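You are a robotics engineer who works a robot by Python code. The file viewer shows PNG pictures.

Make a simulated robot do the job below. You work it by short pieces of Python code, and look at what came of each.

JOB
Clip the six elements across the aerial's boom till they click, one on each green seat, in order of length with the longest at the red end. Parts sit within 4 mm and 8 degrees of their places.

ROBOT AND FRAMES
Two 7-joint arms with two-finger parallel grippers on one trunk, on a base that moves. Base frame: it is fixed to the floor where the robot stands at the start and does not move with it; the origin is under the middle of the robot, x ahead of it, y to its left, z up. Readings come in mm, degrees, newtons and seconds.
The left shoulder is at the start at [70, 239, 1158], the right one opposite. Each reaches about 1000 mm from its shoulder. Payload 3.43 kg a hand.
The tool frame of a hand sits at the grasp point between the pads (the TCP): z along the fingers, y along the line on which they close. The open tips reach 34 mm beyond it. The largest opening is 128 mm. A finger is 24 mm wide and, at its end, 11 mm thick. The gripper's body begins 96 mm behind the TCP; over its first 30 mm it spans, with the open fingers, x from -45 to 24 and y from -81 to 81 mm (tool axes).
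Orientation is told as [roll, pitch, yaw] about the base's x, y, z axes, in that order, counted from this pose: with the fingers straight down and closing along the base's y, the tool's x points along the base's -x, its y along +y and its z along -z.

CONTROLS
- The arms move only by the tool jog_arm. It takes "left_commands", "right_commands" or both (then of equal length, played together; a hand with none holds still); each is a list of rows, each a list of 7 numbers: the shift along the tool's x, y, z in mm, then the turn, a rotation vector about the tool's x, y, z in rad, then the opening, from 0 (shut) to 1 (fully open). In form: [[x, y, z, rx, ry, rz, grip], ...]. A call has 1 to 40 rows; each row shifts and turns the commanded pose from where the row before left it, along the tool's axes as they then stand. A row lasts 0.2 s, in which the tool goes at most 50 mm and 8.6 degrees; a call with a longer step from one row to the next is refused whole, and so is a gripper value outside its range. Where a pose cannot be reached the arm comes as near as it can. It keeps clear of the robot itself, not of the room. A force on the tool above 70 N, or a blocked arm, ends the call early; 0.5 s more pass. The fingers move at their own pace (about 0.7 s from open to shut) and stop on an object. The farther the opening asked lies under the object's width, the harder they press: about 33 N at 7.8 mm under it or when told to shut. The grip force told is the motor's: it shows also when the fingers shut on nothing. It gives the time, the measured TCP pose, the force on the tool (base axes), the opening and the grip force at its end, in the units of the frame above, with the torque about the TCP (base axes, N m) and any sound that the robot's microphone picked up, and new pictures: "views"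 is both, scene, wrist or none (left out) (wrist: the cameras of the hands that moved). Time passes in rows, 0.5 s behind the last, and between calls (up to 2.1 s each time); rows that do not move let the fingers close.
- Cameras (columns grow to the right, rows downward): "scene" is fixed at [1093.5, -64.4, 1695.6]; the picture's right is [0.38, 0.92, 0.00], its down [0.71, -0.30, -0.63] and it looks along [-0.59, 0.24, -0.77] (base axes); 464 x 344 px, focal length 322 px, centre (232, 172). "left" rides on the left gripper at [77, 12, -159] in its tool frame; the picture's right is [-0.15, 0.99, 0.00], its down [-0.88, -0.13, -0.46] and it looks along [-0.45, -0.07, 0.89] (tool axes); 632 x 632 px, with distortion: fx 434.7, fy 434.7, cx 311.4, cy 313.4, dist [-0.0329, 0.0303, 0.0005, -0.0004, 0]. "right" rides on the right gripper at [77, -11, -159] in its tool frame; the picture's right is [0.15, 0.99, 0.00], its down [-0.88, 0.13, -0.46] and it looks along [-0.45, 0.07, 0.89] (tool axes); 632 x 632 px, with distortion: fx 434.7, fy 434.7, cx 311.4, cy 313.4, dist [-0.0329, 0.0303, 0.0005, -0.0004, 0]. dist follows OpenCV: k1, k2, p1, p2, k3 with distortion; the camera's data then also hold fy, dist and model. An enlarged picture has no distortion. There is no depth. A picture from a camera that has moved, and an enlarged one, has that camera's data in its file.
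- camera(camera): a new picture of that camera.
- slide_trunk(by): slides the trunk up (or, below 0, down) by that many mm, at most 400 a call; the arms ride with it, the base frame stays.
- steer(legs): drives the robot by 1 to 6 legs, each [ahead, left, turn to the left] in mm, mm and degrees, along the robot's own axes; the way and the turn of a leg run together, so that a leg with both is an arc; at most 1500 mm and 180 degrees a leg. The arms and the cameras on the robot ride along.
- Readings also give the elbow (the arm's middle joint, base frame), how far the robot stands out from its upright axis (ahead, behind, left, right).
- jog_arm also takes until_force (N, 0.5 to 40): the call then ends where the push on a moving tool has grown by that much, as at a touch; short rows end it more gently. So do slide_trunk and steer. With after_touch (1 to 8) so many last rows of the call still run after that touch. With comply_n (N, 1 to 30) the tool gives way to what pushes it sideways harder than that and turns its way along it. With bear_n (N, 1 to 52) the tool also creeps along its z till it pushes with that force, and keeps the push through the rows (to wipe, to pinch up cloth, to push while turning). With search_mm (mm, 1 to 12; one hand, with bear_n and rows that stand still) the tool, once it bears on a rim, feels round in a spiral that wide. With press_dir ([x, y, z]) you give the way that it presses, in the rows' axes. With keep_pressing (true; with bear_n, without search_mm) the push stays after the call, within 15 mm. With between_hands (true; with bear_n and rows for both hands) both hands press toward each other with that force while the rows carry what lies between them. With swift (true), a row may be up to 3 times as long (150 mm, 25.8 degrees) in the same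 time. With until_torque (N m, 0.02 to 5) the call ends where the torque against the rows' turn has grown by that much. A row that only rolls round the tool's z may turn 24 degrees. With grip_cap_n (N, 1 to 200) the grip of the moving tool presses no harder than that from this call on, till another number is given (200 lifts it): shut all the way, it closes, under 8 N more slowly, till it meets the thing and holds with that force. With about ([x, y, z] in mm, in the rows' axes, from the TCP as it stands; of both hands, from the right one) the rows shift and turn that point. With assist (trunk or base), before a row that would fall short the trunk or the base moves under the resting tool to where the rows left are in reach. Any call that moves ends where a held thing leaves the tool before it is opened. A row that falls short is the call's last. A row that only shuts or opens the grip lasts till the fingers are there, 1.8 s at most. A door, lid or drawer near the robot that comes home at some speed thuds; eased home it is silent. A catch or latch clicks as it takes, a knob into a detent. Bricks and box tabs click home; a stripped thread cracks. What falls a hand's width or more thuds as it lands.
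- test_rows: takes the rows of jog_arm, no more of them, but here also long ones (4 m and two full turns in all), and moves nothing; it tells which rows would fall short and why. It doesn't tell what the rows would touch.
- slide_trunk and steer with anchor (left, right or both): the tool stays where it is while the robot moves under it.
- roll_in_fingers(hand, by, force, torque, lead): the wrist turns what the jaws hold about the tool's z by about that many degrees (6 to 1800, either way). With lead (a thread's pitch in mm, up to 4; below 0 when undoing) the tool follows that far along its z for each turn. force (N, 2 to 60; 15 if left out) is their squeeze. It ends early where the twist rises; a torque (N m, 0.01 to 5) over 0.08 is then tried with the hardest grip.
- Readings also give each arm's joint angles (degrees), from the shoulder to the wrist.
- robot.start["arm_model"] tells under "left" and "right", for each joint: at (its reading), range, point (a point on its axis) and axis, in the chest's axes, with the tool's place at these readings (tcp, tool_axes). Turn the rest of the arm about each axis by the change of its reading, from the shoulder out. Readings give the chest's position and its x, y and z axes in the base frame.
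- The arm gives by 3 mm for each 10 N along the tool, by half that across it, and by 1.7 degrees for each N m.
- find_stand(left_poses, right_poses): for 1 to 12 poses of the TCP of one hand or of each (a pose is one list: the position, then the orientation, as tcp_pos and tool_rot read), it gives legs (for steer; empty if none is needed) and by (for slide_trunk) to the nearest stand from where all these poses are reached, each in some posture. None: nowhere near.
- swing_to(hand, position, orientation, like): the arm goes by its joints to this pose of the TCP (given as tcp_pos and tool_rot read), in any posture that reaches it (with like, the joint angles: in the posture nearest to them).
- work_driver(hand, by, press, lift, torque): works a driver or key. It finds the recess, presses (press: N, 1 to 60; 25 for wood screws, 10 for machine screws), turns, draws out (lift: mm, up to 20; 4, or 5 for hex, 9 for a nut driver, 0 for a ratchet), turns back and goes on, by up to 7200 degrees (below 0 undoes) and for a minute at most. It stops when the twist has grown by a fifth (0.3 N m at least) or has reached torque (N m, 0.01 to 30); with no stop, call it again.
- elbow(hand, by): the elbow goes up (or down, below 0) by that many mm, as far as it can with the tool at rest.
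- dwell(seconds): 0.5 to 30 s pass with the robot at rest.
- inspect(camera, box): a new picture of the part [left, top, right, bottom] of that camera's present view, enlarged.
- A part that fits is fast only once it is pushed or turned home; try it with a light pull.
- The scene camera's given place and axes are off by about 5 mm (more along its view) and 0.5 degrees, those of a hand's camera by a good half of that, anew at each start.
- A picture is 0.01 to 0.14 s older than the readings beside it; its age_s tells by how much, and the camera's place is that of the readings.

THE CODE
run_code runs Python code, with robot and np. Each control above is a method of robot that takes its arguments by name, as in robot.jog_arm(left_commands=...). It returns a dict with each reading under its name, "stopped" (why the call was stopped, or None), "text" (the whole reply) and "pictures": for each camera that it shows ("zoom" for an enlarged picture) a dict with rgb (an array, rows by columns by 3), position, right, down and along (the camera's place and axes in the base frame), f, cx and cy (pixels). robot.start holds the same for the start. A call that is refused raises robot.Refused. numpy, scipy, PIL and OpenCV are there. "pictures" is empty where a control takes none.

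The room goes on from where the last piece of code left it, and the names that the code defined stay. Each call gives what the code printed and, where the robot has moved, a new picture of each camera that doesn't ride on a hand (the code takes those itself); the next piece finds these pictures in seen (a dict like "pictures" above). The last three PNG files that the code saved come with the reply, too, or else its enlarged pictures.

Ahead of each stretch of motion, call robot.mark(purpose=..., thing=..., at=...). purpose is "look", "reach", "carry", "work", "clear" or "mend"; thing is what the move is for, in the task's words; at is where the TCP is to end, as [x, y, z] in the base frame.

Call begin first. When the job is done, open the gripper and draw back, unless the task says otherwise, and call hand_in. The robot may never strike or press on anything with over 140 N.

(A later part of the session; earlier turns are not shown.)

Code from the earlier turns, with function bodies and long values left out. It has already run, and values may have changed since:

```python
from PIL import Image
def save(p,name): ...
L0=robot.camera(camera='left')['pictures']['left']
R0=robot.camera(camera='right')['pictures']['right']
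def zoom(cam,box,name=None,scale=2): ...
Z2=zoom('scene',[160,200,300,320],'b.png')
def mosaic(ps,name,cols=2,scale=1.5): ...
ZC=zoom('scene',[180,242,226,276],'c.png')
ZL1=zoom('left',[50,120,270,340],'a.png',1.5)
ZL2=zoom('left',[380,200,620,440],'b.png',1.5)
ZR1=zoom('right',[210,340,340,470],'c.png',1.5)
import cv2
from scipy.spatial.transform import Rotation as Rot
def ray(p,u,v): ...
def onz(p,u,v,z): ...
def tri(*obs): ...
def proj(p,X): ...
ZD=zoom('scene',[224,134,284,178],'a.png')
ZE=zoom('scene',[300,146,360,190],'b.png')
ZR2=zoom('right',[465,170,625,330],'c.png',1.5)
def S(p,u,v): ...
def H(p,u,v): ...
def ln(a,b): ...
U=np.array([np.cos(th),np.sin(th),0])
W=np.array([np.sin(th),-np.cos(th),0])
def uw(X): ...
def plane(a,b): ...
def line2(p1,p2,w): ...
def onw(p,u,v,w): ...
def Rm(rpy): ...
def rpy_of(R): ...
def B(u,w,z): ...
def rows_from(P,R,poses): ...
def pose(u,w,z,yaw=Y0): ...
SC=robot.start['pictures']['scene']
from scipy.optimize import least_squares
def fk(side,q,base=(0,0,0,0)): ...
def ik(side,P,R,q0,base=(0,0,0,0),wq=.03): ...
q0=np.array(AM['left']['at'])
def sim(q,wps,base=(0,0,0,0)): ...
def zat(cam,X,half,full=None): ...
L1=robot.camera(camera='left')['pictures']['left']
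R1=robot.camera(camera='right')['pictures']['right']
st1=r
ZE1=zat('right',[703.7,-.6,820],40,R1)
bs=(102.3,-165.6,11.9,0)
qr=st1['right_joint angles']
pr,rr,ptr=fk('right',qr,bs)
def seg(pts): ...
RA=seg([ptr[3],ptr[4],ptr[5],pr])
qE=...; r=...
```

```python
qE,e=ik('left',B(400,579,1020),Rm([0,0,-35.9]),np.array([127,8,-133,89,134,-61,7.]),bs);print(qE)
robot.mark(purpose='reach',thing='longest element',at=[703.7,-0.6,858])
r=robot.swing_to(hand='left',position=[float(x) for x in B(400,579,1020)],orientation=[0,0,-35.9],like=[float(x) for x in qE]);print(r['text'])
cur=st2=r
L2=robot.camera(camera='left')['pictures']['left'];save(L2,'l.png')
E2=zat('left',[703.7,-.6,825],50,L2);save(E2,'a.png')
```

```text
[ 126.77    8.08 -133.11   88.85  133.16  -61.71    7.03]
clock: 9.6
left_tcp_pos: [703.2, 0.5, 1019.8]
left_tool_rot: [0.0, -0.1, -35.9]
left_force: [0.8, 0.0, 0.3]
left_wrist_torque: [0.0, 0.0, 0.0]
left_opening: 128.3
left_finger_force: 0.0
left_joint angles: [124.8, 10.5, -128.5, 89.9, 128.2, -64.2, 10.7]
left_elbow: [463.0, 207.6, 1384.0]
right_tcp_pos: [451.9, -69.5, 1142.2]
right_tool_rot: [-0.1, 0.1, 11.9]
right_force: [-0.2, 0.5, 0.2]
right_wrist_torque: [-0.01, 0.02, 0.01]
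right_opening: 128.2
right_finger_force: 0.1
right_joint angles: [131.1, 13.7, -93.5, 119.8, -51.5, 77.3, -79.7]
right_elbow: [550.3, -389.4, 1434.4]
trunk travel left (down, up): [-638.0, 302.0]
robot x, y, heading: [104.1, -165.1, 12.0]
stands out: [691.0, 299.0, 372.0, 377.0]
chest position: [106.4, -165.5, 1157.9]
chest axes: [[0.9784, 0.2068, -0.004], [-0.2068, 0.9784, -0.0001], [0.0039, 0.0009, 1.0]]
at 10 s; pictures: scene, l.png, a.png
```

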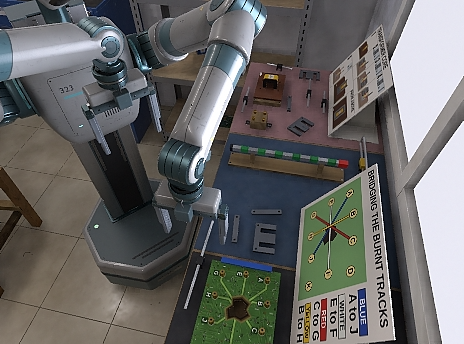

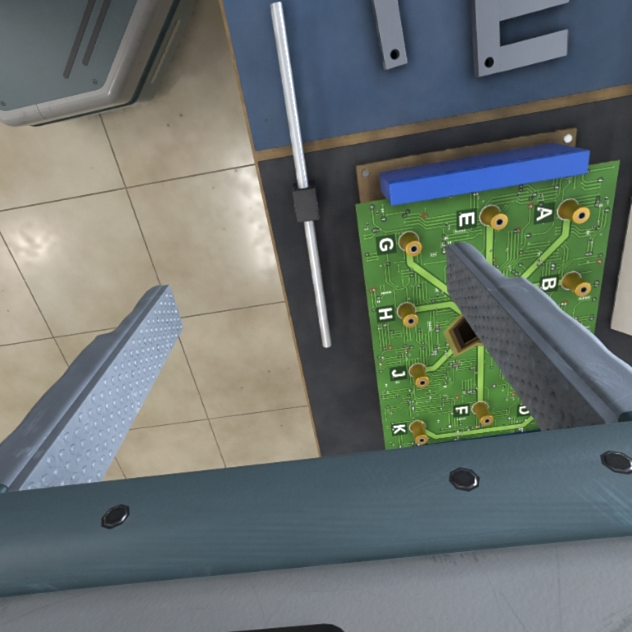

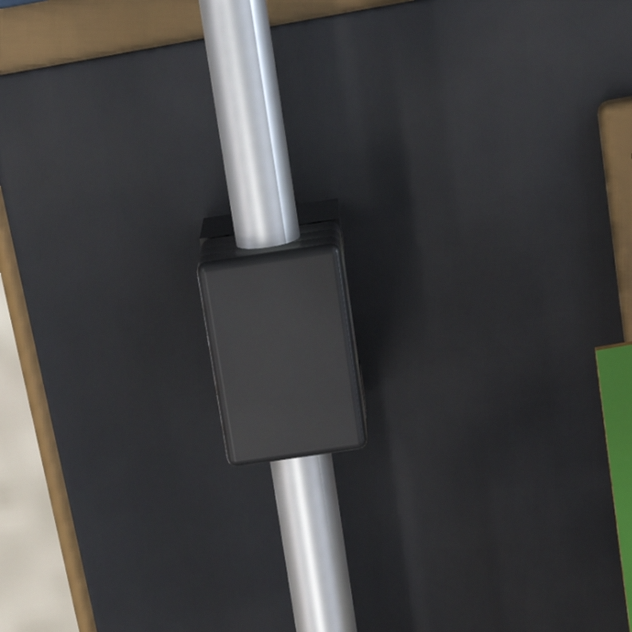

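```python
c=np.array([onz(E2,u,v,834) for u,v in [(197,263),(340,245),(367,447),(229,465)]]);print([uw(x) for x in c],uw(c.mean(0)))
a=onz(L2,277,5,827);b=onz(L2,327,346,827);print(uw(a),uw(b),np.linalg.norm(a-b),np.degrees(np.arctan2(*(b-a)[[1,0]])))
from scipy.interpolate import make_interp_spline
from scipy.ndimage import gaussian_filter1d
grip=1.0
def plan(wps,g=None,vmax=42,acc=14,blend=30,hold=0,gspan=(0,.7)):
    """wps: (u,w,z,yaw[,tilt about U, tilt about W]); a smooth path through them"""
    P=np.array(cur['left_tcp_pos']);rp=np.array(cur['left_tool_rot']);R=Rm(rp)
    pts=[np.r_[P,rp]]
    for w in wps:
        rot=[0,0,w[3]] if len(w)<5 else rpy_of(Rot.from_rotvec(np.radians(w[4]*U+w[5]*W)).as_matrix()@Rm([0,0,w[3]]))
        pts.append(np.r_[B(*w[:3]),rot])
    pts=np.array(pts);sc=np.array([1,1,1,6,6,6.])
    def dist(D): return np.maximum(np.linalg.norm(D[:,:3],axis=1),6*np.linalg.norm(D[:,3:],axis=1))
    L=dist(np.diff(pts,axis=0));path=[pts[0]]
    for i in range(1,len(pts)-1):
        b=blend[i-1] if np.ndim(blend) else blend
        b1=min(b,L[i-1]*(.5 if i>1 else .9));b2=min(b,L[i]*(.5 if i<len(pts)-2 else .9))
        A=pts[i]+(pts[i-1]-pts[i])*b1/L[i-1];C=pts[i]+(pts[i+1]-pts[i])*b2/L[i]
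        for t in np.linspace(0,1,12): path.append((1-t)**2*A+2*t*(1-t)*pts[i]+t*t*C)
    path.append(pts[-1]);path=np.array(path)
    s=np.r_[0,np.cumsum(dist(np.diff(path,axis=0))+1e-9)];T=s[-1]
    n=1
    while True:
        k=np.arange(n);v=np.minimum(vmax,acc*np.minimum(k+.6,n-k-.4))
        if v.sum()>=T: break
        n+=1
    ss=np.cumsum(v)/v.sum()*T
    g1=grip if g is None else g;poses=[]
    for x in ss:
        p=np.array([np.interp(x,s,path[:,j]) for j in range(6)])
        f=np.clip((x/T-gspan[0])/(gspan[1]-gspan[0]),0,1)
        poses.append((p[:3],Rm(p[3:]),grip+(g1-grip)*f))
    poses+=[poses[-1]]*hold
    return rows_from(P,R,poses)
def rep(r):
    F=np.array(r['left_force']);T=np.array(r['left_wrist_torque'])
    print('t',r['clock'],'tcp',uw(r['left_tcp_pos']),r['left_tool_rot'],'F',uw(F),'T',np.array([T@U,T@W,T[2]]),'open',r['left_opening'],'ff',r['left_finger_force'],'stop',r['stopped'])
    print('   q',r['left_joint angles'],'elbow',uw(r['left_elbow']),{k:v for k,v in r.items() if k not in robot.start})
def jog(rows,**kw):
    global cur,grip
    kw.setdefault('views','none')
    cur=robot.jog_arm(left_commands=rows,**kw);grip=rows[-1][6];rep(cur);return cur
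def go(wps,g=None,test=True,jk={},**kw):
    rows=plan(wps,g,**kw)
    if test:
        t=robot.test_rows(left_commands=rows)['text']
        if 'every row' not in t: raise RuntimeError(t)
    return jog(rows,**jk)
def cam(): 
    p=robot.camera(camera='left')['pictures']['left'];return p
go([(400,579,905,-35.9)],g=40/128)
st3=cur;L3=cam();save(L3,'l.png')
E3=zat('left',[703.7,-.6,845],90,L3);save(E3,'a.png')
```

```text
[array([386.6, 567.8, 834. ]), array([404.4, 568.6, 834. ]), array([403.6, 594.1, 834. ]), array([385.8, 593.4, 834. ])] [395.1 581.  834. ]
[399.  447.3 827. ] [391.4 716.6 827. ] 269.4767361936231 -36.27880157591495
t 11.3 tcp [400.  580.2 904.7] [-0.1, 0.0, -35.8] F [-0.2  0.5 -0.1] T [-0.01  0.01 -0.02] open 40.1 ff 0.1 stop None
   q [111.8, 11.7, -125.9, 91.4, 113.6, -60.4, 18.8] elbow [ 470.1  284.8 1298.1] {"left joints allow a turn about the tool's z of": [190.0, -170.0]}
at 11 s; pictures: scene, l.png, a.png
```

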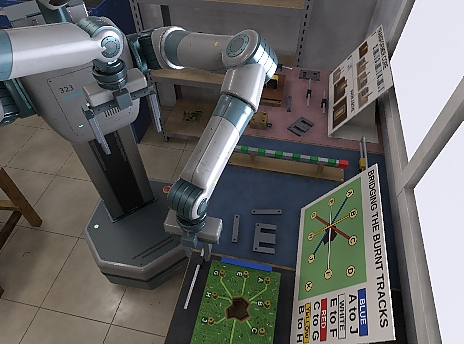

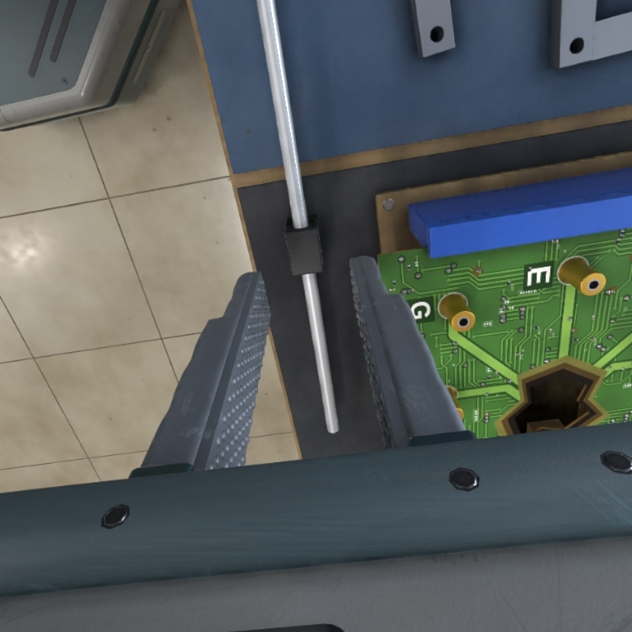

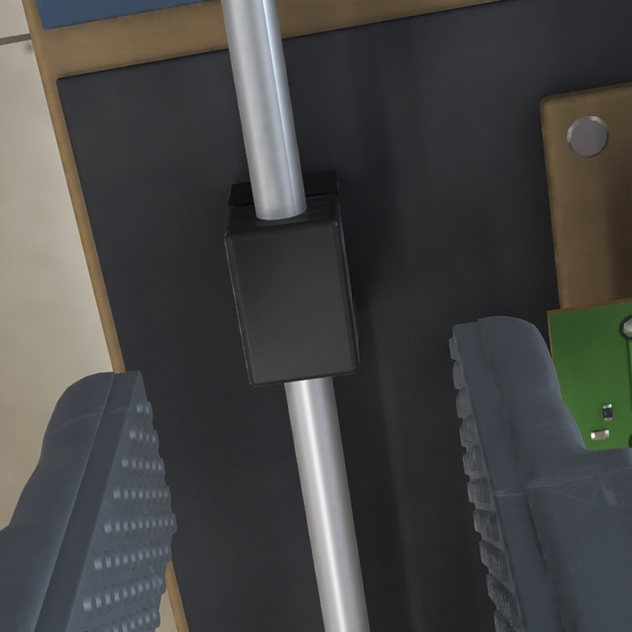

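```python
def toolframe(p,side='left'):
    # nominal mount, taken from a picture whose readings are known
    C=np.array([p['right'],p['down'],p['along']]).T
    R=C@MNT[side][1].T
    return np.array(p['position'])-R@MNT[side][0],R
def mnt(p,s,side):
    R=Rm(s[side+'_tool_rot']);return R.T@(p['position']-np.array(s[side+'_tcp_pos'])),R.T@np.array([p['right'],p['down'],p['along']]).T
ms=[mnt(p,s,'left') for p,s in [(L0,robot.start),(L1,st1),(L2,st2),(L3,st3)]]
for m in ms: print(m[0],Rot.from_matrix(m[1]).as_rotvec(degrees=True))
mr=[mnt(p,s,'right') for p,s in [(R0,robot.start),(R1,st1)]]
MNT={k:(np.mean([m[0] for m in v],0),Rot.from_matrix([m[1] for m in v]).mean().as_matrix()) for k,v in dict(left=ms,right=mr).items()}
for ob in [H(ZL1,517,710),H(ZL1,577,892),H(ZL2,261,184),H(ZL2,263,358),(E3,141,372),(E3,453,325)]:
    P,R=toolframe(ob[0]);o,d=ray(*ob);o=R.T@(o-P);d=R.T@d;print(o+d*(34-o[2])/d[2])
c3=[(225,235),(341,220),(358,372),(249,387)];c2=[(197,263),(340,245),(367,447),(229,465)]
c=np.array([onz(E3,u,v,834) for u,v in c3]);print([uw(x) for x in c],uw(c.mean(0)))
f1=zoom('left',[215,250,305,340],'a.png',1.5);f2=zoom('left',[320,240,410,330],'b.png',1.5)
G3=zoom('scene',[175,225,235,275],'c.png')
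```

```text
[  76.41   10.73 -158.23] [-19.92 -23.07  96.48]
[  76.96   11.49 -157.81] [-20.1  -23.25  96.4 ]
[  76.8    10.63 -157.73] [-20.21 -23.28  96.37]
[  77.93   10.84 -158.62] [-20.1  -23.16  96.46]
[  5.3  -68.68  34.  ]
[-18.36 -68.55  34.  ]
[ 5.26 63.48 34.  ]
[-17.43  63.58  34.  ]
[  5.22 -23.69  34.  ]
[ 5.67 18.83 34.  ]
[array([387.2, 567.3, 834. ]), array([405.3, 568. , 834. ]), array([404. , 593.2, 834. ]), array([386.1, 592.8, 834. ])] [395.6 580.3 834. ]
at 11 s; pictures: a.png, b.png, c.png
```

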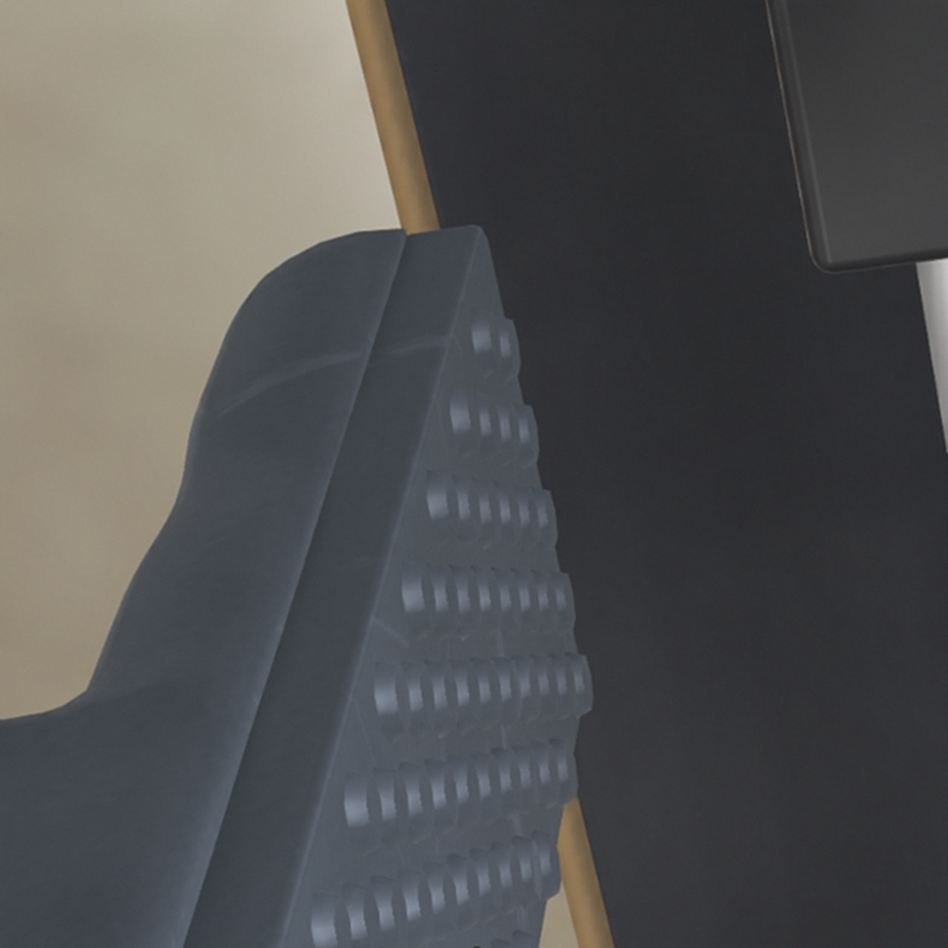

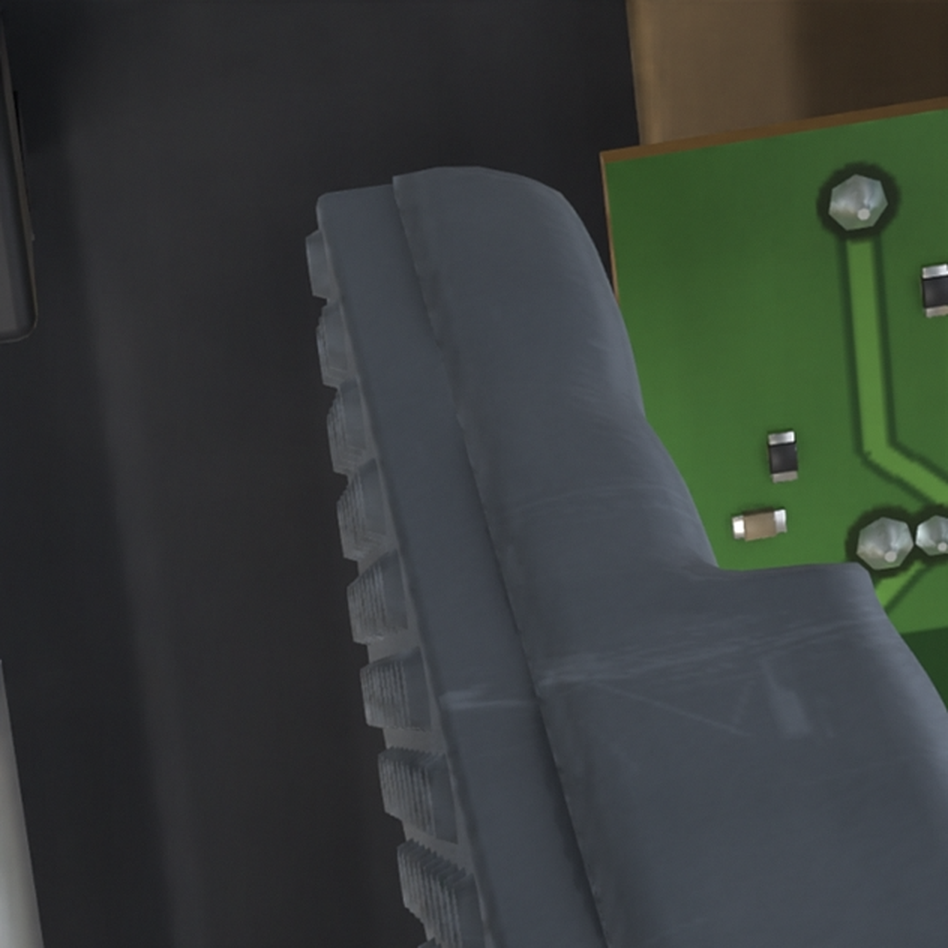

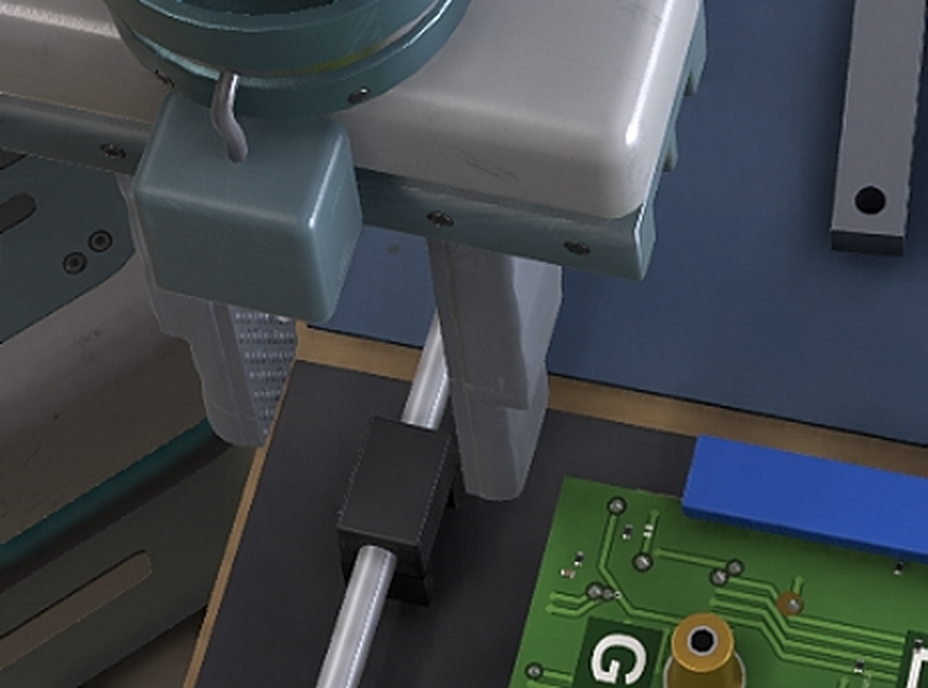

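```python
R3=robot.camera(camera='right')['pictures']['right'];save(R3,'r.png')
GR3=zat('right',B(400,580,860),50,R3);Image.fromarray(GR3['rgb']).resize((948,948),Image.LANCZOS).save('a.png')
```

```text
at 11 s; pictures: r.png, a.png
```

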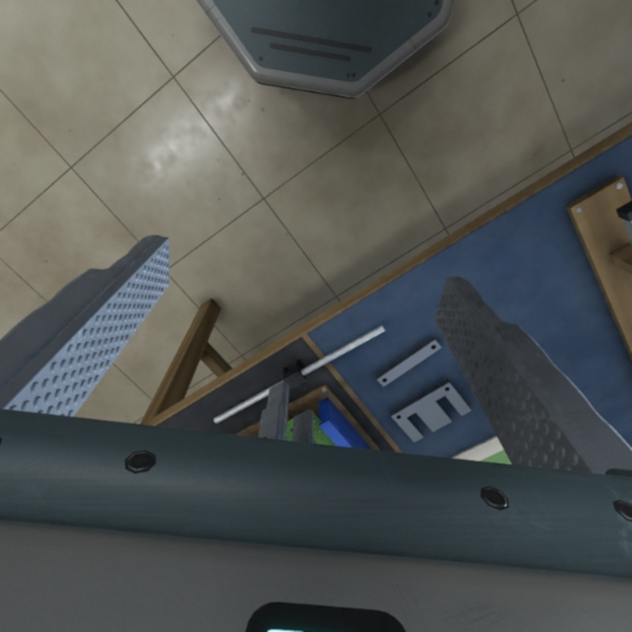

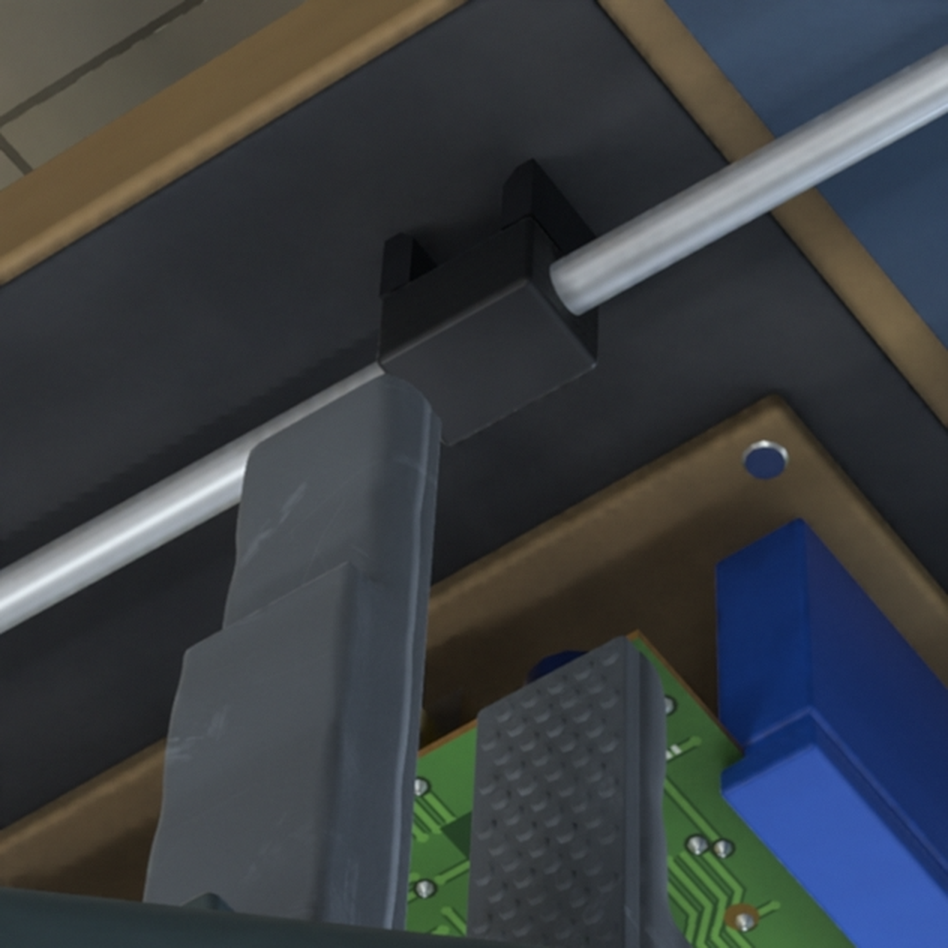

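```python
# observations: name -> list of (viewgroup, picture, u, v)
OB={}
def add(n,g,ob): OB.setdefault(n,[]).append((g,)+tuple(ob))
for n,l in {
'screw1':[('S',S(ZD,136,304)),('L0',H(ZL1,250,125)),('R0',H(ZR2,316,122)),('L1',(L1,209,108)),('R3',(R3,619,185))],
'screw2':[('S',S(ZD,96,443)),('R0',H(ZR2,117,299)),('R3',(R3,577,210))],
'screw3':[('S',S(ZE,646,371)),('L0',H(ZL2,254,430))],
'r1f':[('S',S(ZD,274,177)),('L0',H(ZL1,267,316)),('R0',H(ZR2,520,409))],
'r1n':[('S',S(ZD,262,220)),('L0',H(ZL1,248,382)),('R0',H(ZR2,445,466))],
'r2f':[('S',S(ZD,384,194)),('L0',H(ZL1,390,373)),('R0',H(ZR2,608,511))],
'r2n':[('S',S(ZD,373,237)),('L0',H(ZL1,367,435)),('R0',H(ZR2,535,566))],
'redf':[('S',S(ZE,744,234)),('L0',H(ZL2,304,585))],
'redn':[('S',S(ZE,745,296)),('L0',H(ZL2,268,637))],
'mat':[('S',S(ZC,258,185)),('R0',H(ZR1,351,304)),('L3',(E3,56,79)),('R1',(ZE1,367,14)),('L2',(L2,257,163))],
'c0':[('S',S(ZC,371,268)),('R0',H(ZR1,362,549)),('L3',(E3,225,235)),('L2',(E2,197,263)),('R1',(ZE1,343,288)),('R3',H(GR3,526,278))],
'c1':[('S',S(ZC,488,297)),('R0',H(ZR1,431,598)),('L3',(E3,341,220)),('L2',(E2,340,245)),('R1',(ZE1,402,359)),('R3',H(GR3,597,365))],
'c2':[('S',S(ZC,439,459)),('R0',H(ZR1,343,669)),('L3',(E3,358,372)),('L2',(E2,367,447)),('R1',(ZE1,279,428)),('R3',H(GR3,449,447))],
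'c3':[('S',S(ZC,319,432)),('R0',H(ZR1,277,621)),('L3',(E3,249,387)),('L2',(E2,229,465)),('R1',(ZE1,220,357)),('R3',H(GR3,379,361))],
'ps':[('R0',H(ZR1,600,627)),('L3',(E3,587,136)),('R1',(ZE1,542,440)),('R3',H(GR3,765,460)),('L2',(L2,365,173))],
'sold':[('S',S(ZC,729,399)),('L3',H(f2,858,202)),('R3',H(GR3,667,705))],
'sold2':[('S',S(ZC,696,525)),('L3',H(f2,885,543))],
'foot':[('R0',H(ZR1,378,450)),('L3',(E3,231,184)),('L2',(E2,203,218)),('R1',(ZE1,349,188)),('R3',H(GR3,532,158))],
'seam':[('L3',(E3,228,206)),('L2',(E2,201,238)),('R1',(ZE1,346,236)),('R3',H(GR3,529,216))],
'holeI':[('S',S(Z2,490,227)),('L2',(L2,394,54)),('L3',(L3,436,34)),('R3',(R3,383,380))],
'holeE':[('S',S(Z2,612,279)),('L2',(L2,489,62)),('L3',(L3,577,45)),('R3',(R3,396,417)),('L1',(L1,156,418))],
}.items():
    for g,ob in l: add(n,g,ob)
# finger pad corners: (state group, sx, sy, opening, viewgroup, obs)
FO=[('L0',1,-1,128.3,'L0',H(ZL1,517,710)),('L0',-1,-1,128.3,'L0',H(ZL1,577,892)),('L0',1,1,128.3,'L0',H(ZL2,261,184)),('L0',-1,1,128.3,'L0',H(ZL2,263,362)),
('L3',1,-1,40.1,'L3',H(f1,483,225)),('L3',-1,-1,40.1,'L3',H(f1,578,800)),('L3',1,1,40.1,'L3',H(f2,316,194)),('L3',1,1,40.1,'R3',H(GR3,623,636)),('L3',-1,1,40.1,'R3',H(GR3,478,712)),('L3',-1,-1,40.1,'S',S(G3,263,447))]
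def fixcam(p,g,cp,gp):
    q=dict(p);C=np.array([p['right'],p['down'],p['along']]).T;o=np.array(p['position'],float)
    if g=='S':
        o=o+cp['S'][:3];C=cv2.Rodrigues(np.radians(cp['S'][3:]))[0]@C
    else:
        side='left' if g[0]=='L' else 'right';P,R=toolframe(p,side)
        if g in gp: P=P+gp[g][:3];R=cv2.Rodrigues(np.radians(gp[g][3:]))[0]@R
        c=cp[g[0]];o=P+R@(MNT[side][0]+c[:3]);C=R@cv2.Rodrigues(np.radians(c[3:]))[0]@MNT[side][1];q['tool']=(P,R)
    q.update(position=o,right=C[:,0],down=C[:,1],along=C[:,2]);return q
GP={'L0':L0,'L3':L3}
def bundle():
    global CP,GPV,PT,FG
    gs=sorted({o[0] for l in OB.values() for o in l}-{'S'});ns=list(OB)
    X0=np.array([tri(*[o[1:] for o in OB[n]])[0] for n in ns])
    def un(x):
        cp={k:x[6*i:6*i+6] for i,k in enumerate('SLR')};gp={g:x[18+6*i:24+6*i] for i,g in enumerate(gs)};k=18+6*len(gs)
        return cp,gp,x[k:k+4],x[k+4:].reshape(-1,3)+X0
    def f(x):
        cp,gp,fg,X=un(x);r=[];cache={}
        def fc(p,g):
            if id(p) not in cache: cache[id(p)]=fixcam(p,g,cp,gp)
            return cache[id(p)]
        for n,Xi in zip(ns,X):
            for g,p,u,v in OB[n]: r+=list((proj(fc(p,g),Xi)[0]-[u,v])/(1 if 'dist' in p else 1.5))
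        for sg,sx,sy,op,g,(p,u,v) in FO:
            P,R=fc(GP[sg],sg)['tool'];r+=list((proj(fc(p,g),P+R@[fg[0]+sx*(11.5+fg[1]),sy*(op/2+.8+fg[2]),34+fg[3]])[0]-[u,v])/1.5)
        r+=list(cp['S']/[5,5,5,.4,.4,.4])+list(cp['L']/[2.5,2.5,3,.25,.25,.25])+list(cp['R']/[2.5,2.5,3,.25,.25,.25])+list(fg/[2,1,1,1])
        for g in gs: r+=list(gp[g]/[.6,.6,.4,.1,.1,.1])
        return np.array(r)
    s=least_squares(f,np.zeros(22+6*len(gs)+3*len(ns)),loss='soft_l1',f_scale=2,max_nfev=25)
    CP,GPV,FG,X=un(s.x);PT=dict(zip(ns,X));print('rms',np.sqrt(np.mean(s.fun**2)),np.abs(s.fun).max());print(CP);print(GPV);print(FG)
    for n in ns: print(n,uw(PT[n]))
bundle()
```

```text
rms 2.8604247028794445 44.27513100743158
{'S': array([ 0.67, -0.46, -0.07, -0.19,  0.15, -0.42]), 'L': array([ 2.8 ,  2.02,  2.8 , -0.15,  0.28,  0.14]), 'R': array([ 2.48,  0.9 ,  0.85, -0.18,  0.13,  0.06])}
{'L0': array([-0.05, -0.04,  0.07,  0.  , -0.01, -0.  ]), 'L1': array([-0.45, -0.1 , -0.04, -0.01,  0.07, -0.05]), 'L2': array([ 0.27,  0.14, -0.01,  0.02, -0.01, -0.01]), 'L3': array([ 0.37, -0.04, -0.01, -0.05, -0.03, -0.01]), 'R0': array([-0.14, -0.11, -0.08, -0.03,  0.04, -0.  ]), 'R1': array([ 0.22,  0.38,  0.12,  0.06, -0.06,  0.04]), 'R3': array([-0.25, -0.2 , -0.06,  0.  ,  0.05, -0.05])}
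[-1.28  0.42  0.06 -0.38]
screw1 [404.2 137.8 812.9]
screw2 [404.1 184.1 813.2]
screw3 [800.8 139.2 812.6]
r1f [439.3 153.8 878.7]
r1n [439.  168.5 878.6]
r2f [465.5 153.8 879.7]
r2n [465.  168.3 880.1]
redf [805.2 153.4 877. ]
redn [805.4 171.4 877. ]
mat [363.9 541.1 800.6]
c0 [389.9 563.6 831.4]
c1 [407.7 564.4 830.7]
c2 [406.7 589.5 831.3]
c3 [389.1 588.7 831.6]
ps [449.7 564.1 807.2]
sold [447.6 581.2 852.2]
sold2 [447.6 599.6 851.9]
foot [389.6 563.2 802.1]
seam [389.8 563.3 816.4]
holeI [479.6 484.  812.1]
holeE [547.7 500.6 812.1]
at 11 s; pictures: none, as the robot has not moved
```

```python
def resid(thr=3):
    for n in OB:
        for g,p,u,v in OB[n]:
            e=proj(fixcam(p,g,CP,GPV),PT[n])[0]-[u,v]
            if np.linalg.norm(e)>thr: print(n,g,e)
    for sg,sx,sy,op,g,(p,u,v) in FO:
        P,R=fixcam(GP[sg],sg,CP,GPV)['tool'];print(sg,sx,sy,g,proj(fixcam(p,g,CP,GPV),P+R@[FG[0]+sx*(11.5+FG[1]),sy*(op/2+.8+FG[2]),34+FG[3]])[0]-[u,v])
resid()
```

```text
L0 1 -1 L0 [-1.19  0.15]
L0 -1 -1 L0 [-0.66  3.67]
L0 1 1 L0 [ 0.65 -2.74]
L0 -1 1 L0 [0.61 2.74]
L3 1 -1 L3 [-2.25  0.39]
L3 -1 -1 L3 [  3.45 -66.41]
L3 1 1 L3 [-0.18  1.36]
L3 1 1 R3 [ 0.59 -1.27]
L3 -1 1 R3 [-1.3   0.98]
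L3 -1 -1 S [0.05 1.64]
at 11 s; pictures: none, as the robot has not moved
```

```python
FO.pop(5);bundle()
cc=np.mean([PT['c%d'%i] for i in range(4)],0);print(uw(cc),'tool',uw(fixcam(L3,'L3',CP,GPV)['tool'][0]))
def FX(p): return fixcam(p,'Lx',CP,{})
def FS(p): return fixcam(p,'S',CP,{})
a=onz(FX(L2),277,5,824);b=onz(FX(L2),327,346,824);print(uw(a),uw(b),np.linalg.norm(a-b),np.degrees(np.arctan2(*(b-a)[[1,0]])))
robot.mark(purpose='reach',thing='longest element',at=[float(x) for x in B(398.4,576,856)])
go([(398.4,576,880,-36.3),(398.4,576,856,-36.3)],acc=7,blend=12)
L4=cam();E4=zat('left',cc,70,L4);save(E4,'a.png')
jog([[0,0,0,0,0,0,0]])
st5=cur;L5=cam();E5=zat('left',cc,70,L5);save(E5,'b.png')
GR5=zat('right',cc,40);save(GR5,'c.png')
```

```text
rms 0.5126359157145036 2.5768594851159605
{'S': array([ 0.22, -0.11, -0.1 , -0.21,  0.13, -0.41]), 'L': array([ 2.57,  2.13,  2.71, -0.09,  0.31,  0.14]), 'R': array([ 2.37,  0.99,  1.  , -0.16,  0.12,  0.06])}
{'L0': array([-0.03, -0.06,  0.04,  0.  , -0.01, -0.  ]), 'L1': array([-0.45, -0.11, -0.04, -0.01,  0.08, -0.05]), 'L2': array([ 0.29,  0.19, -0.02,  0.02, -0.01, -0.01]), 'L3': array([ 0.33, -0.07,  0.03, -0.03, -0.02, -0.01]), 'R0': array([-0.13, -0.13, -0.06, -0.04,  0.03, -0.01]), 'R1': array([ 0.22,  0.38,  0.13,  0.07, -0.06,  0.04]), 'R3': array([-0.25, -0.18, -0.09, -0.  ,  0.05, -0.05])}
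[-1.13  0.12 -0.02 -0.39]
screw1 [403.9 138.1 813.1]
screw2 [403.9 184.3 813.3]
screw3 [800.4 139.3 812.6]
r1f [439.1 154.1 878.8]
r1n [438.8 168.8 878.8]
r2f [465.3 154.1 879.8]
r2n [464.7 168.6 880.2]
redf [804.8 153.5 877.1]
redn [805.  171.5 877.1]
mat [363.8 541.1 800.8]
c0 [389.7 563.6 831.6]
c1 [407.5 564.4 830.9]
c2 [406.6 589.5 831.5]
c3 [389.  588.7 831.8]
ps [449.5 564.1 807.4]
sold [447.4 581.3 852.4]
sold2 [447.4 599.6 852.2]
foot [389.4 563.2 802.4]
seam [389.6 563.3 816.7]
holeI [479.5 484.1 812.2]
holeE [547.4 500.7 812.4]
[398.2 576.6 831.4] tool [400.1 579.6 905.2]
[402.  442.8 824. ] [393.7 711.6 824. ] 269.00785169762213 -36.40412051929045
t 12.9 tcp [398.2 576.3 856. ] [-0.3, 0.1, -36.4] F [-0.2 -0.7 -0.3] T [-0.03  0.03 -0.02] open 40.1 ff 0.1 stop None
   q [106.4, 12.2, -125.2, 91.6, 107.7, -59.2, 21.2] elbow [ 478.6  289.9 1258. ] {"left joints allow a turn about the tool's z of": [190.0, -160.0]}
t 13.5 tcp [398.4 576.1 856. ] [0.2, 0.2, -36.3] F [ 0.1  0.4 -0.1] T [-0.01 -0.    0.04] open 0.0 ff 24.5 stop None
   q [106.5, 12.0, -125.3, 91.7, 107.4, -59.3, 21.5] elbow [ 478.6  289.8 1260.7] {'left_mean force': [-0.06, 0.05, -0.32], 'right_mean force': [0.07, 0.38, 0.06], "left joints allow a turn about the tool's z of": [190.0, -160.0]}
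at 14 s; pictures: scene, a.png, b.png, c.png
```

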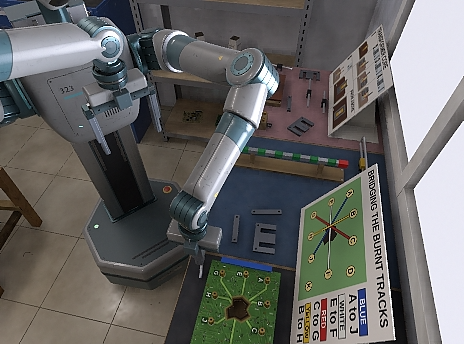

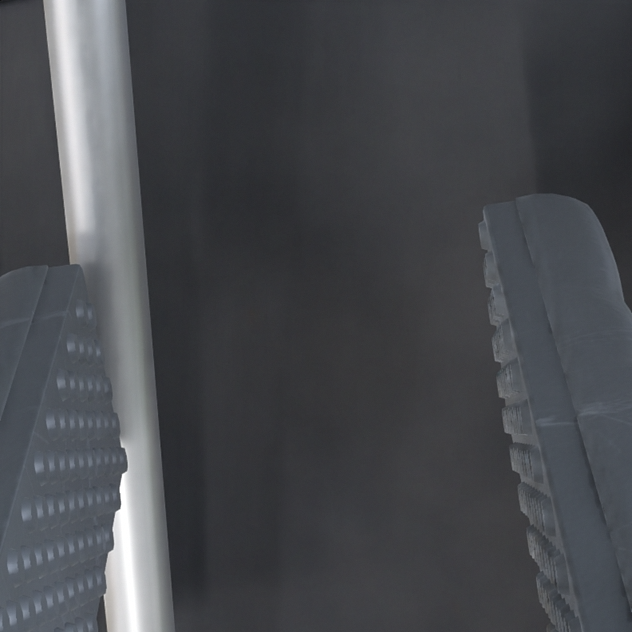

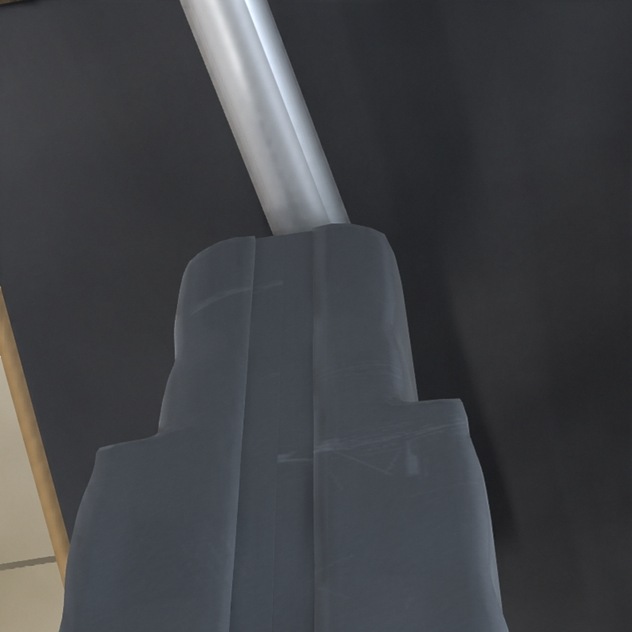

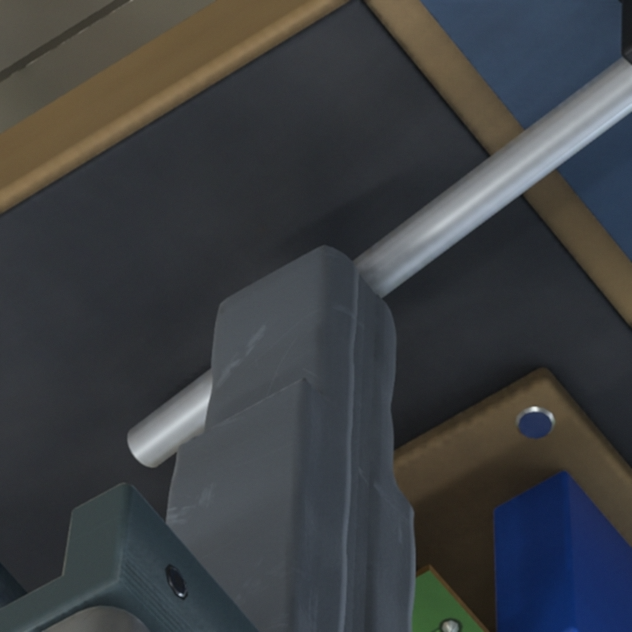

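```python
R5=robot.camera(camera='right')['pictures']['right']
L5b=cam()
mosaic([L4,L5b],'l.png',scale=1)
GR6=zat('right',B(395,510,820),90,R5);Image.fromarray(GR6['rgb']).resize((948,948),Image.LANCZOS).save('a.png')
G6=zoom('scene',[160,190,290,290],'c.png')
print(cur['text'])
```

```text
clock: 13.5
left_tcp_pos: [700.5, 0.2, 856.0]
left_tool_rot: [0.2, 0.2, -36.3]
left_force: [0.4, -0.2, -0.1]
left_mean force: [-0.06, 0.05, -0.32]
left_wrist_torque: [-0.01, -0.01, 0.04]
left_opening: 0.0
left_finger_force: 24.5
left_joint angles: [106.5, 12.0, -125.3, 91.7, 107.4, -59.3, 21.5]
left_elbow: [510.5, 229.0, 1260.7]
right_tcp_pos: [452.0, -69.6, 1142.2]
right_tool_rot: [-0.1, 0.1, 11.9]
right_force: [0.4, -0.2, 0.8]
right_mean force: [0.07, 0.38, 0.06]
right_wrist_torque: [-0.01, 0.0, -0.02]
right_opening: 128.2
right_finger_force: 0.0
right_joint angles: [131.2, 13.8, -93.4, 119.7, -51.4, 77.4, -79.7]
right_elbow: [548.5, -388.6, 1436.0]
left joints allow a turn about the tool's z of: [190.0, -160.0]
trunk travel left (down, up): [-638.0, 302.0]
robot x, y, heading: [104.1, -165.1, 12.0]
stands out: [683.0, 299.0, 382.0, 377.0]
chest position: [108.1, -166.6, 1156.2]
chest axes: [[0.9784, 0.2068, -0.0042], [-0.2068, 0.9784, -0.0001], [0.0041, 0.0009, 1.0]]
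at 14 s; pictures: l.png, a.png, c.png
```

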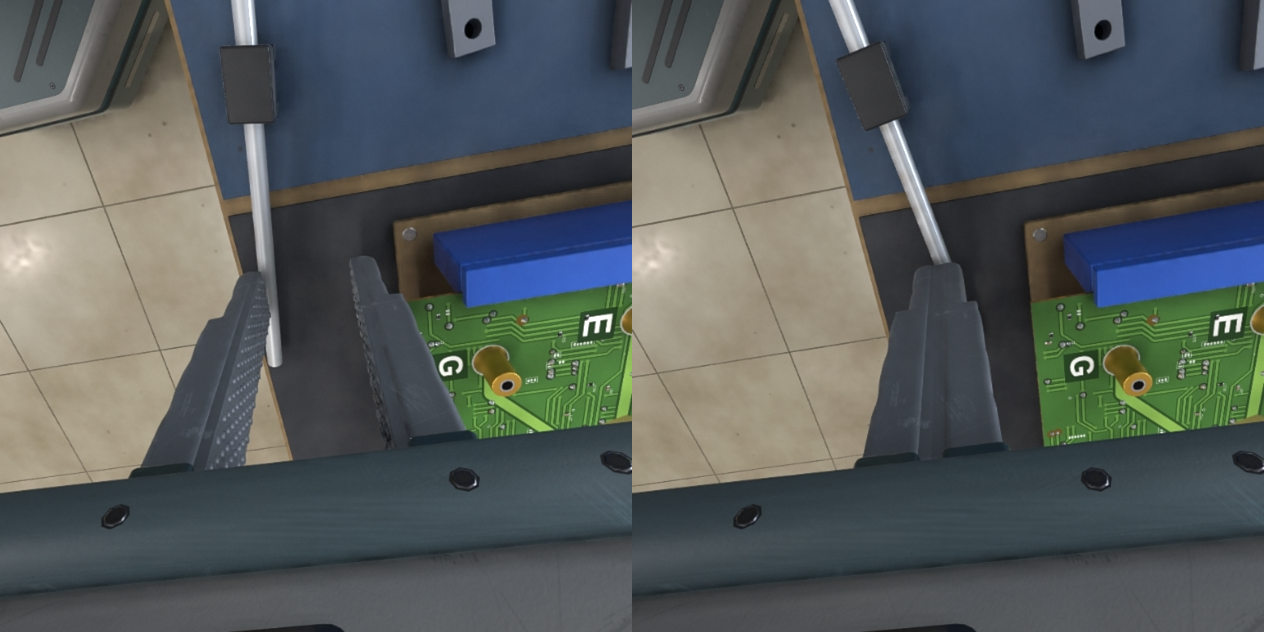

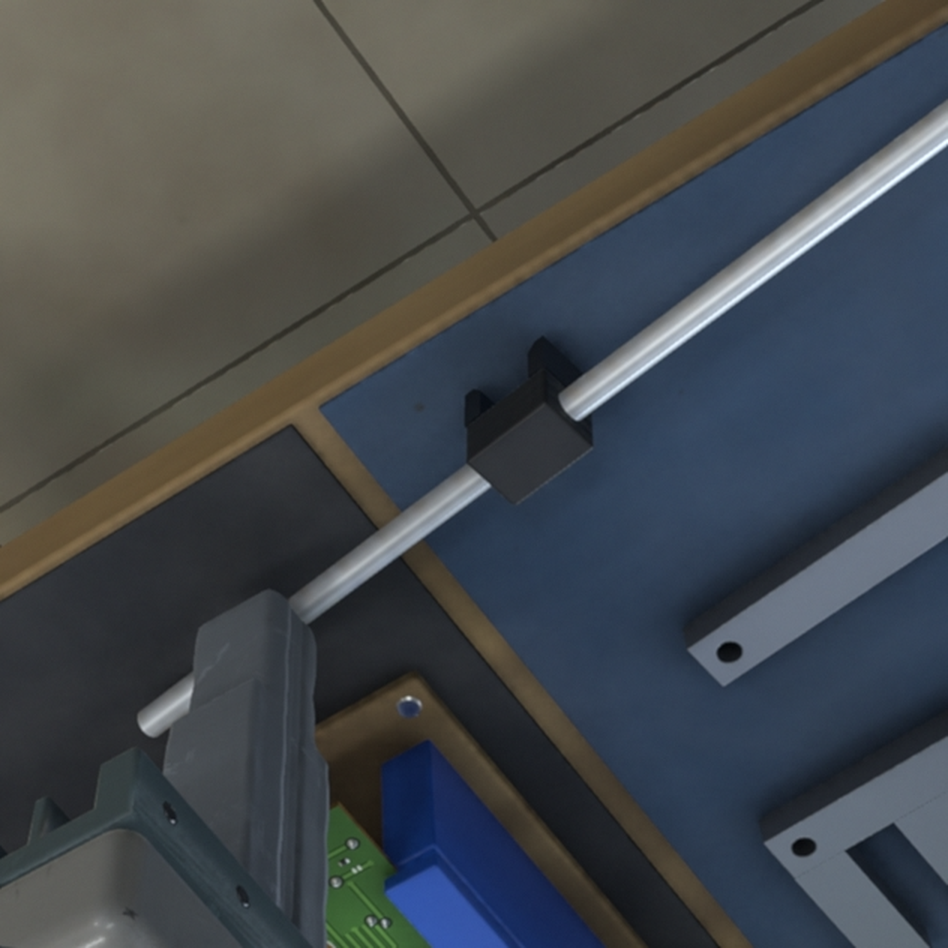

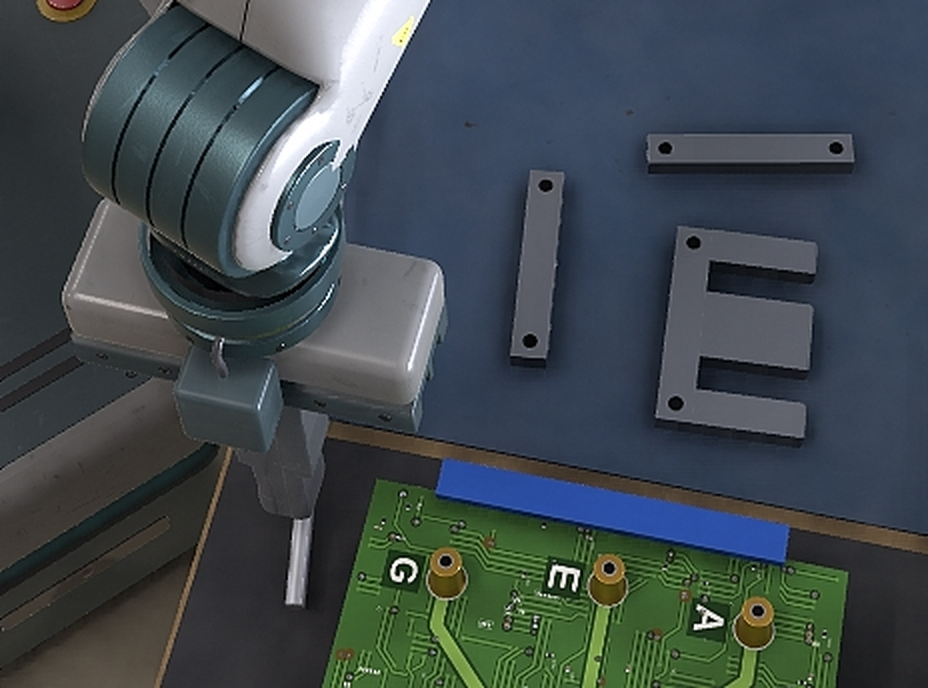

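```python
c=np.array([onz(FX(L5b),u,v,832.5) for u,v in [(205,59),(252,41),(274,116),(234,131)]]);ce=uw(c.mean(0))
a=onz(FX(L5b),208,0,827);b=onz(FX(L5b),306,262,819);ye=np.degrees(np.arctan2(*(b-a)[[1,0]]));print(ce,ye)
robot.mark(purpose='mend',thing='longest element',at=[float(x) for x in B(ce[0],ce[1]-3,885)])
rows=[[0,0,-d,0,0,0,0] for d in (1.5,2,2.5,3,5)]
real=cur;cur=dict(cur);cur['left_tcp_pos']=list(np.array(cur['left_tcp_pos'])+[0,0,14])
rows+=plan([(398,576,888,-36.3),(ce[0],ce[1]-3,885,ye)],g=40/128,acc=9,blend=16)
cur=real;jog(rows)
L6=cam();save(L6,'l.png');E6=zat('left',B(ce[0],ce[1]-3,831),70,L6);save(E6,'a.png')
GR6=zat('right',B(ce[0],ce[1]-3,825),40);save(GR6,'c.png')
```

```text
[388.8 489.1 832.5] -26.25208806100814
t 16.5 tcp [389.2 485.  883.8] [-0.1, 0.0, -26.3] F [-0.  -0.2  0.2] T [0.02 0.01 0.  ] open 39.4 ff 0.1 stop None
   q [111.6, 22.5, -125.2, 110.2, 101.5, -58.9, 40.1] elbow [ 510.   217.9 1290.6] {"left joints allow a turn about the tool's z of": [210.0, -140.0]}
at 17 s; pictures: scene, l.png, a.png, c.png
```

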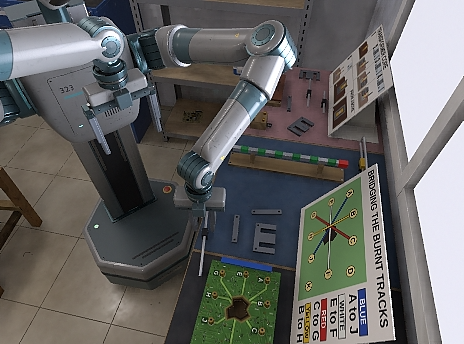

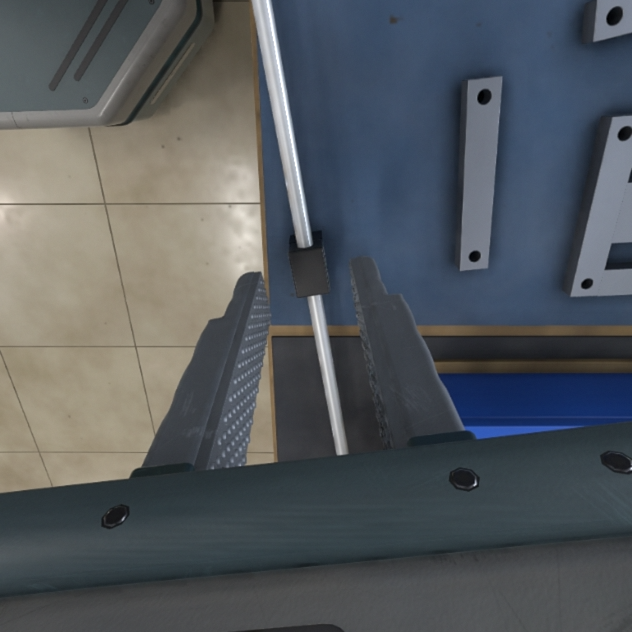

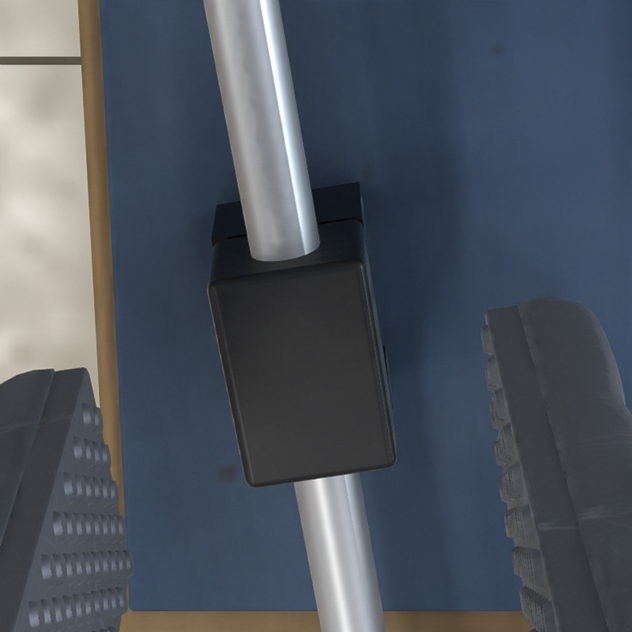

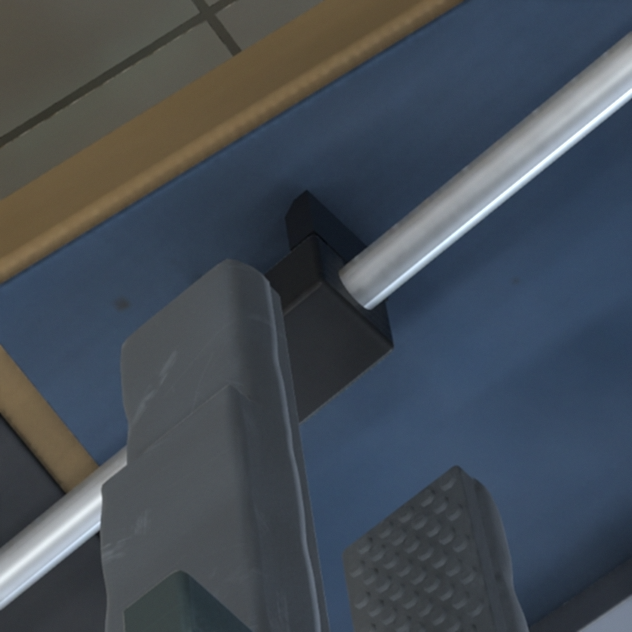

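```python
def clipfrom(p,cs,full,rod,z=831.4,zr=824):
    c=np.array([onz(FX(p),u,v,z) for u,v in cs]);ce=uw(c.mean(0))
    a=onz(FX(full),*rod[0],zr);b=onz(FX(full),*rod[1],zr);ye=np.degrees(np.arctan2(*(b-a)[[1,0]]))
    print('centre',ce,'sides',np.linalg.norm(c-np.roll(c,-1,0),axis=1),'yaw',round(ye,1),'len',np.linalg.norm(b-a).round(1));return ce,ye
ce,ye=clipfrom(E6,[(207,283),(362,260),(398,465),(247,489)],L6,[(262,0),(341,452)])
robot.mark(purpose='reach',thing='longest element',at=[float(x) for x in B(ce[0],ce[1],856)])
go([(ce[0],ce[1]-.5,856,ye)],acc=7)
L7=cam();E7=zat('left',B(*ce),70,L7);save(E7,'a.png')
```

```text
centre [388.9 487.7 831.4] sides [17.55 25.43 18.02 25.77] yaw -25.7 len 252.2
t 17.7 tcp [388.1 486.2 860.6] [-0.3, 0.0, -25.8] F [-0.5  0.1  0.2] T [ 0.02 -0.04  0.03] open 39.4 ff 0.0 stop None
   q [108.9, 21.8, -126.1, 109.2, 99.1, -57.6, 41.4] elbow [ 510.2  226.2 1275.2] {"left joints allow a turn about the tool's z of": [210.0, -140.0]}
at 18 s; pictures: scene, a.png
```

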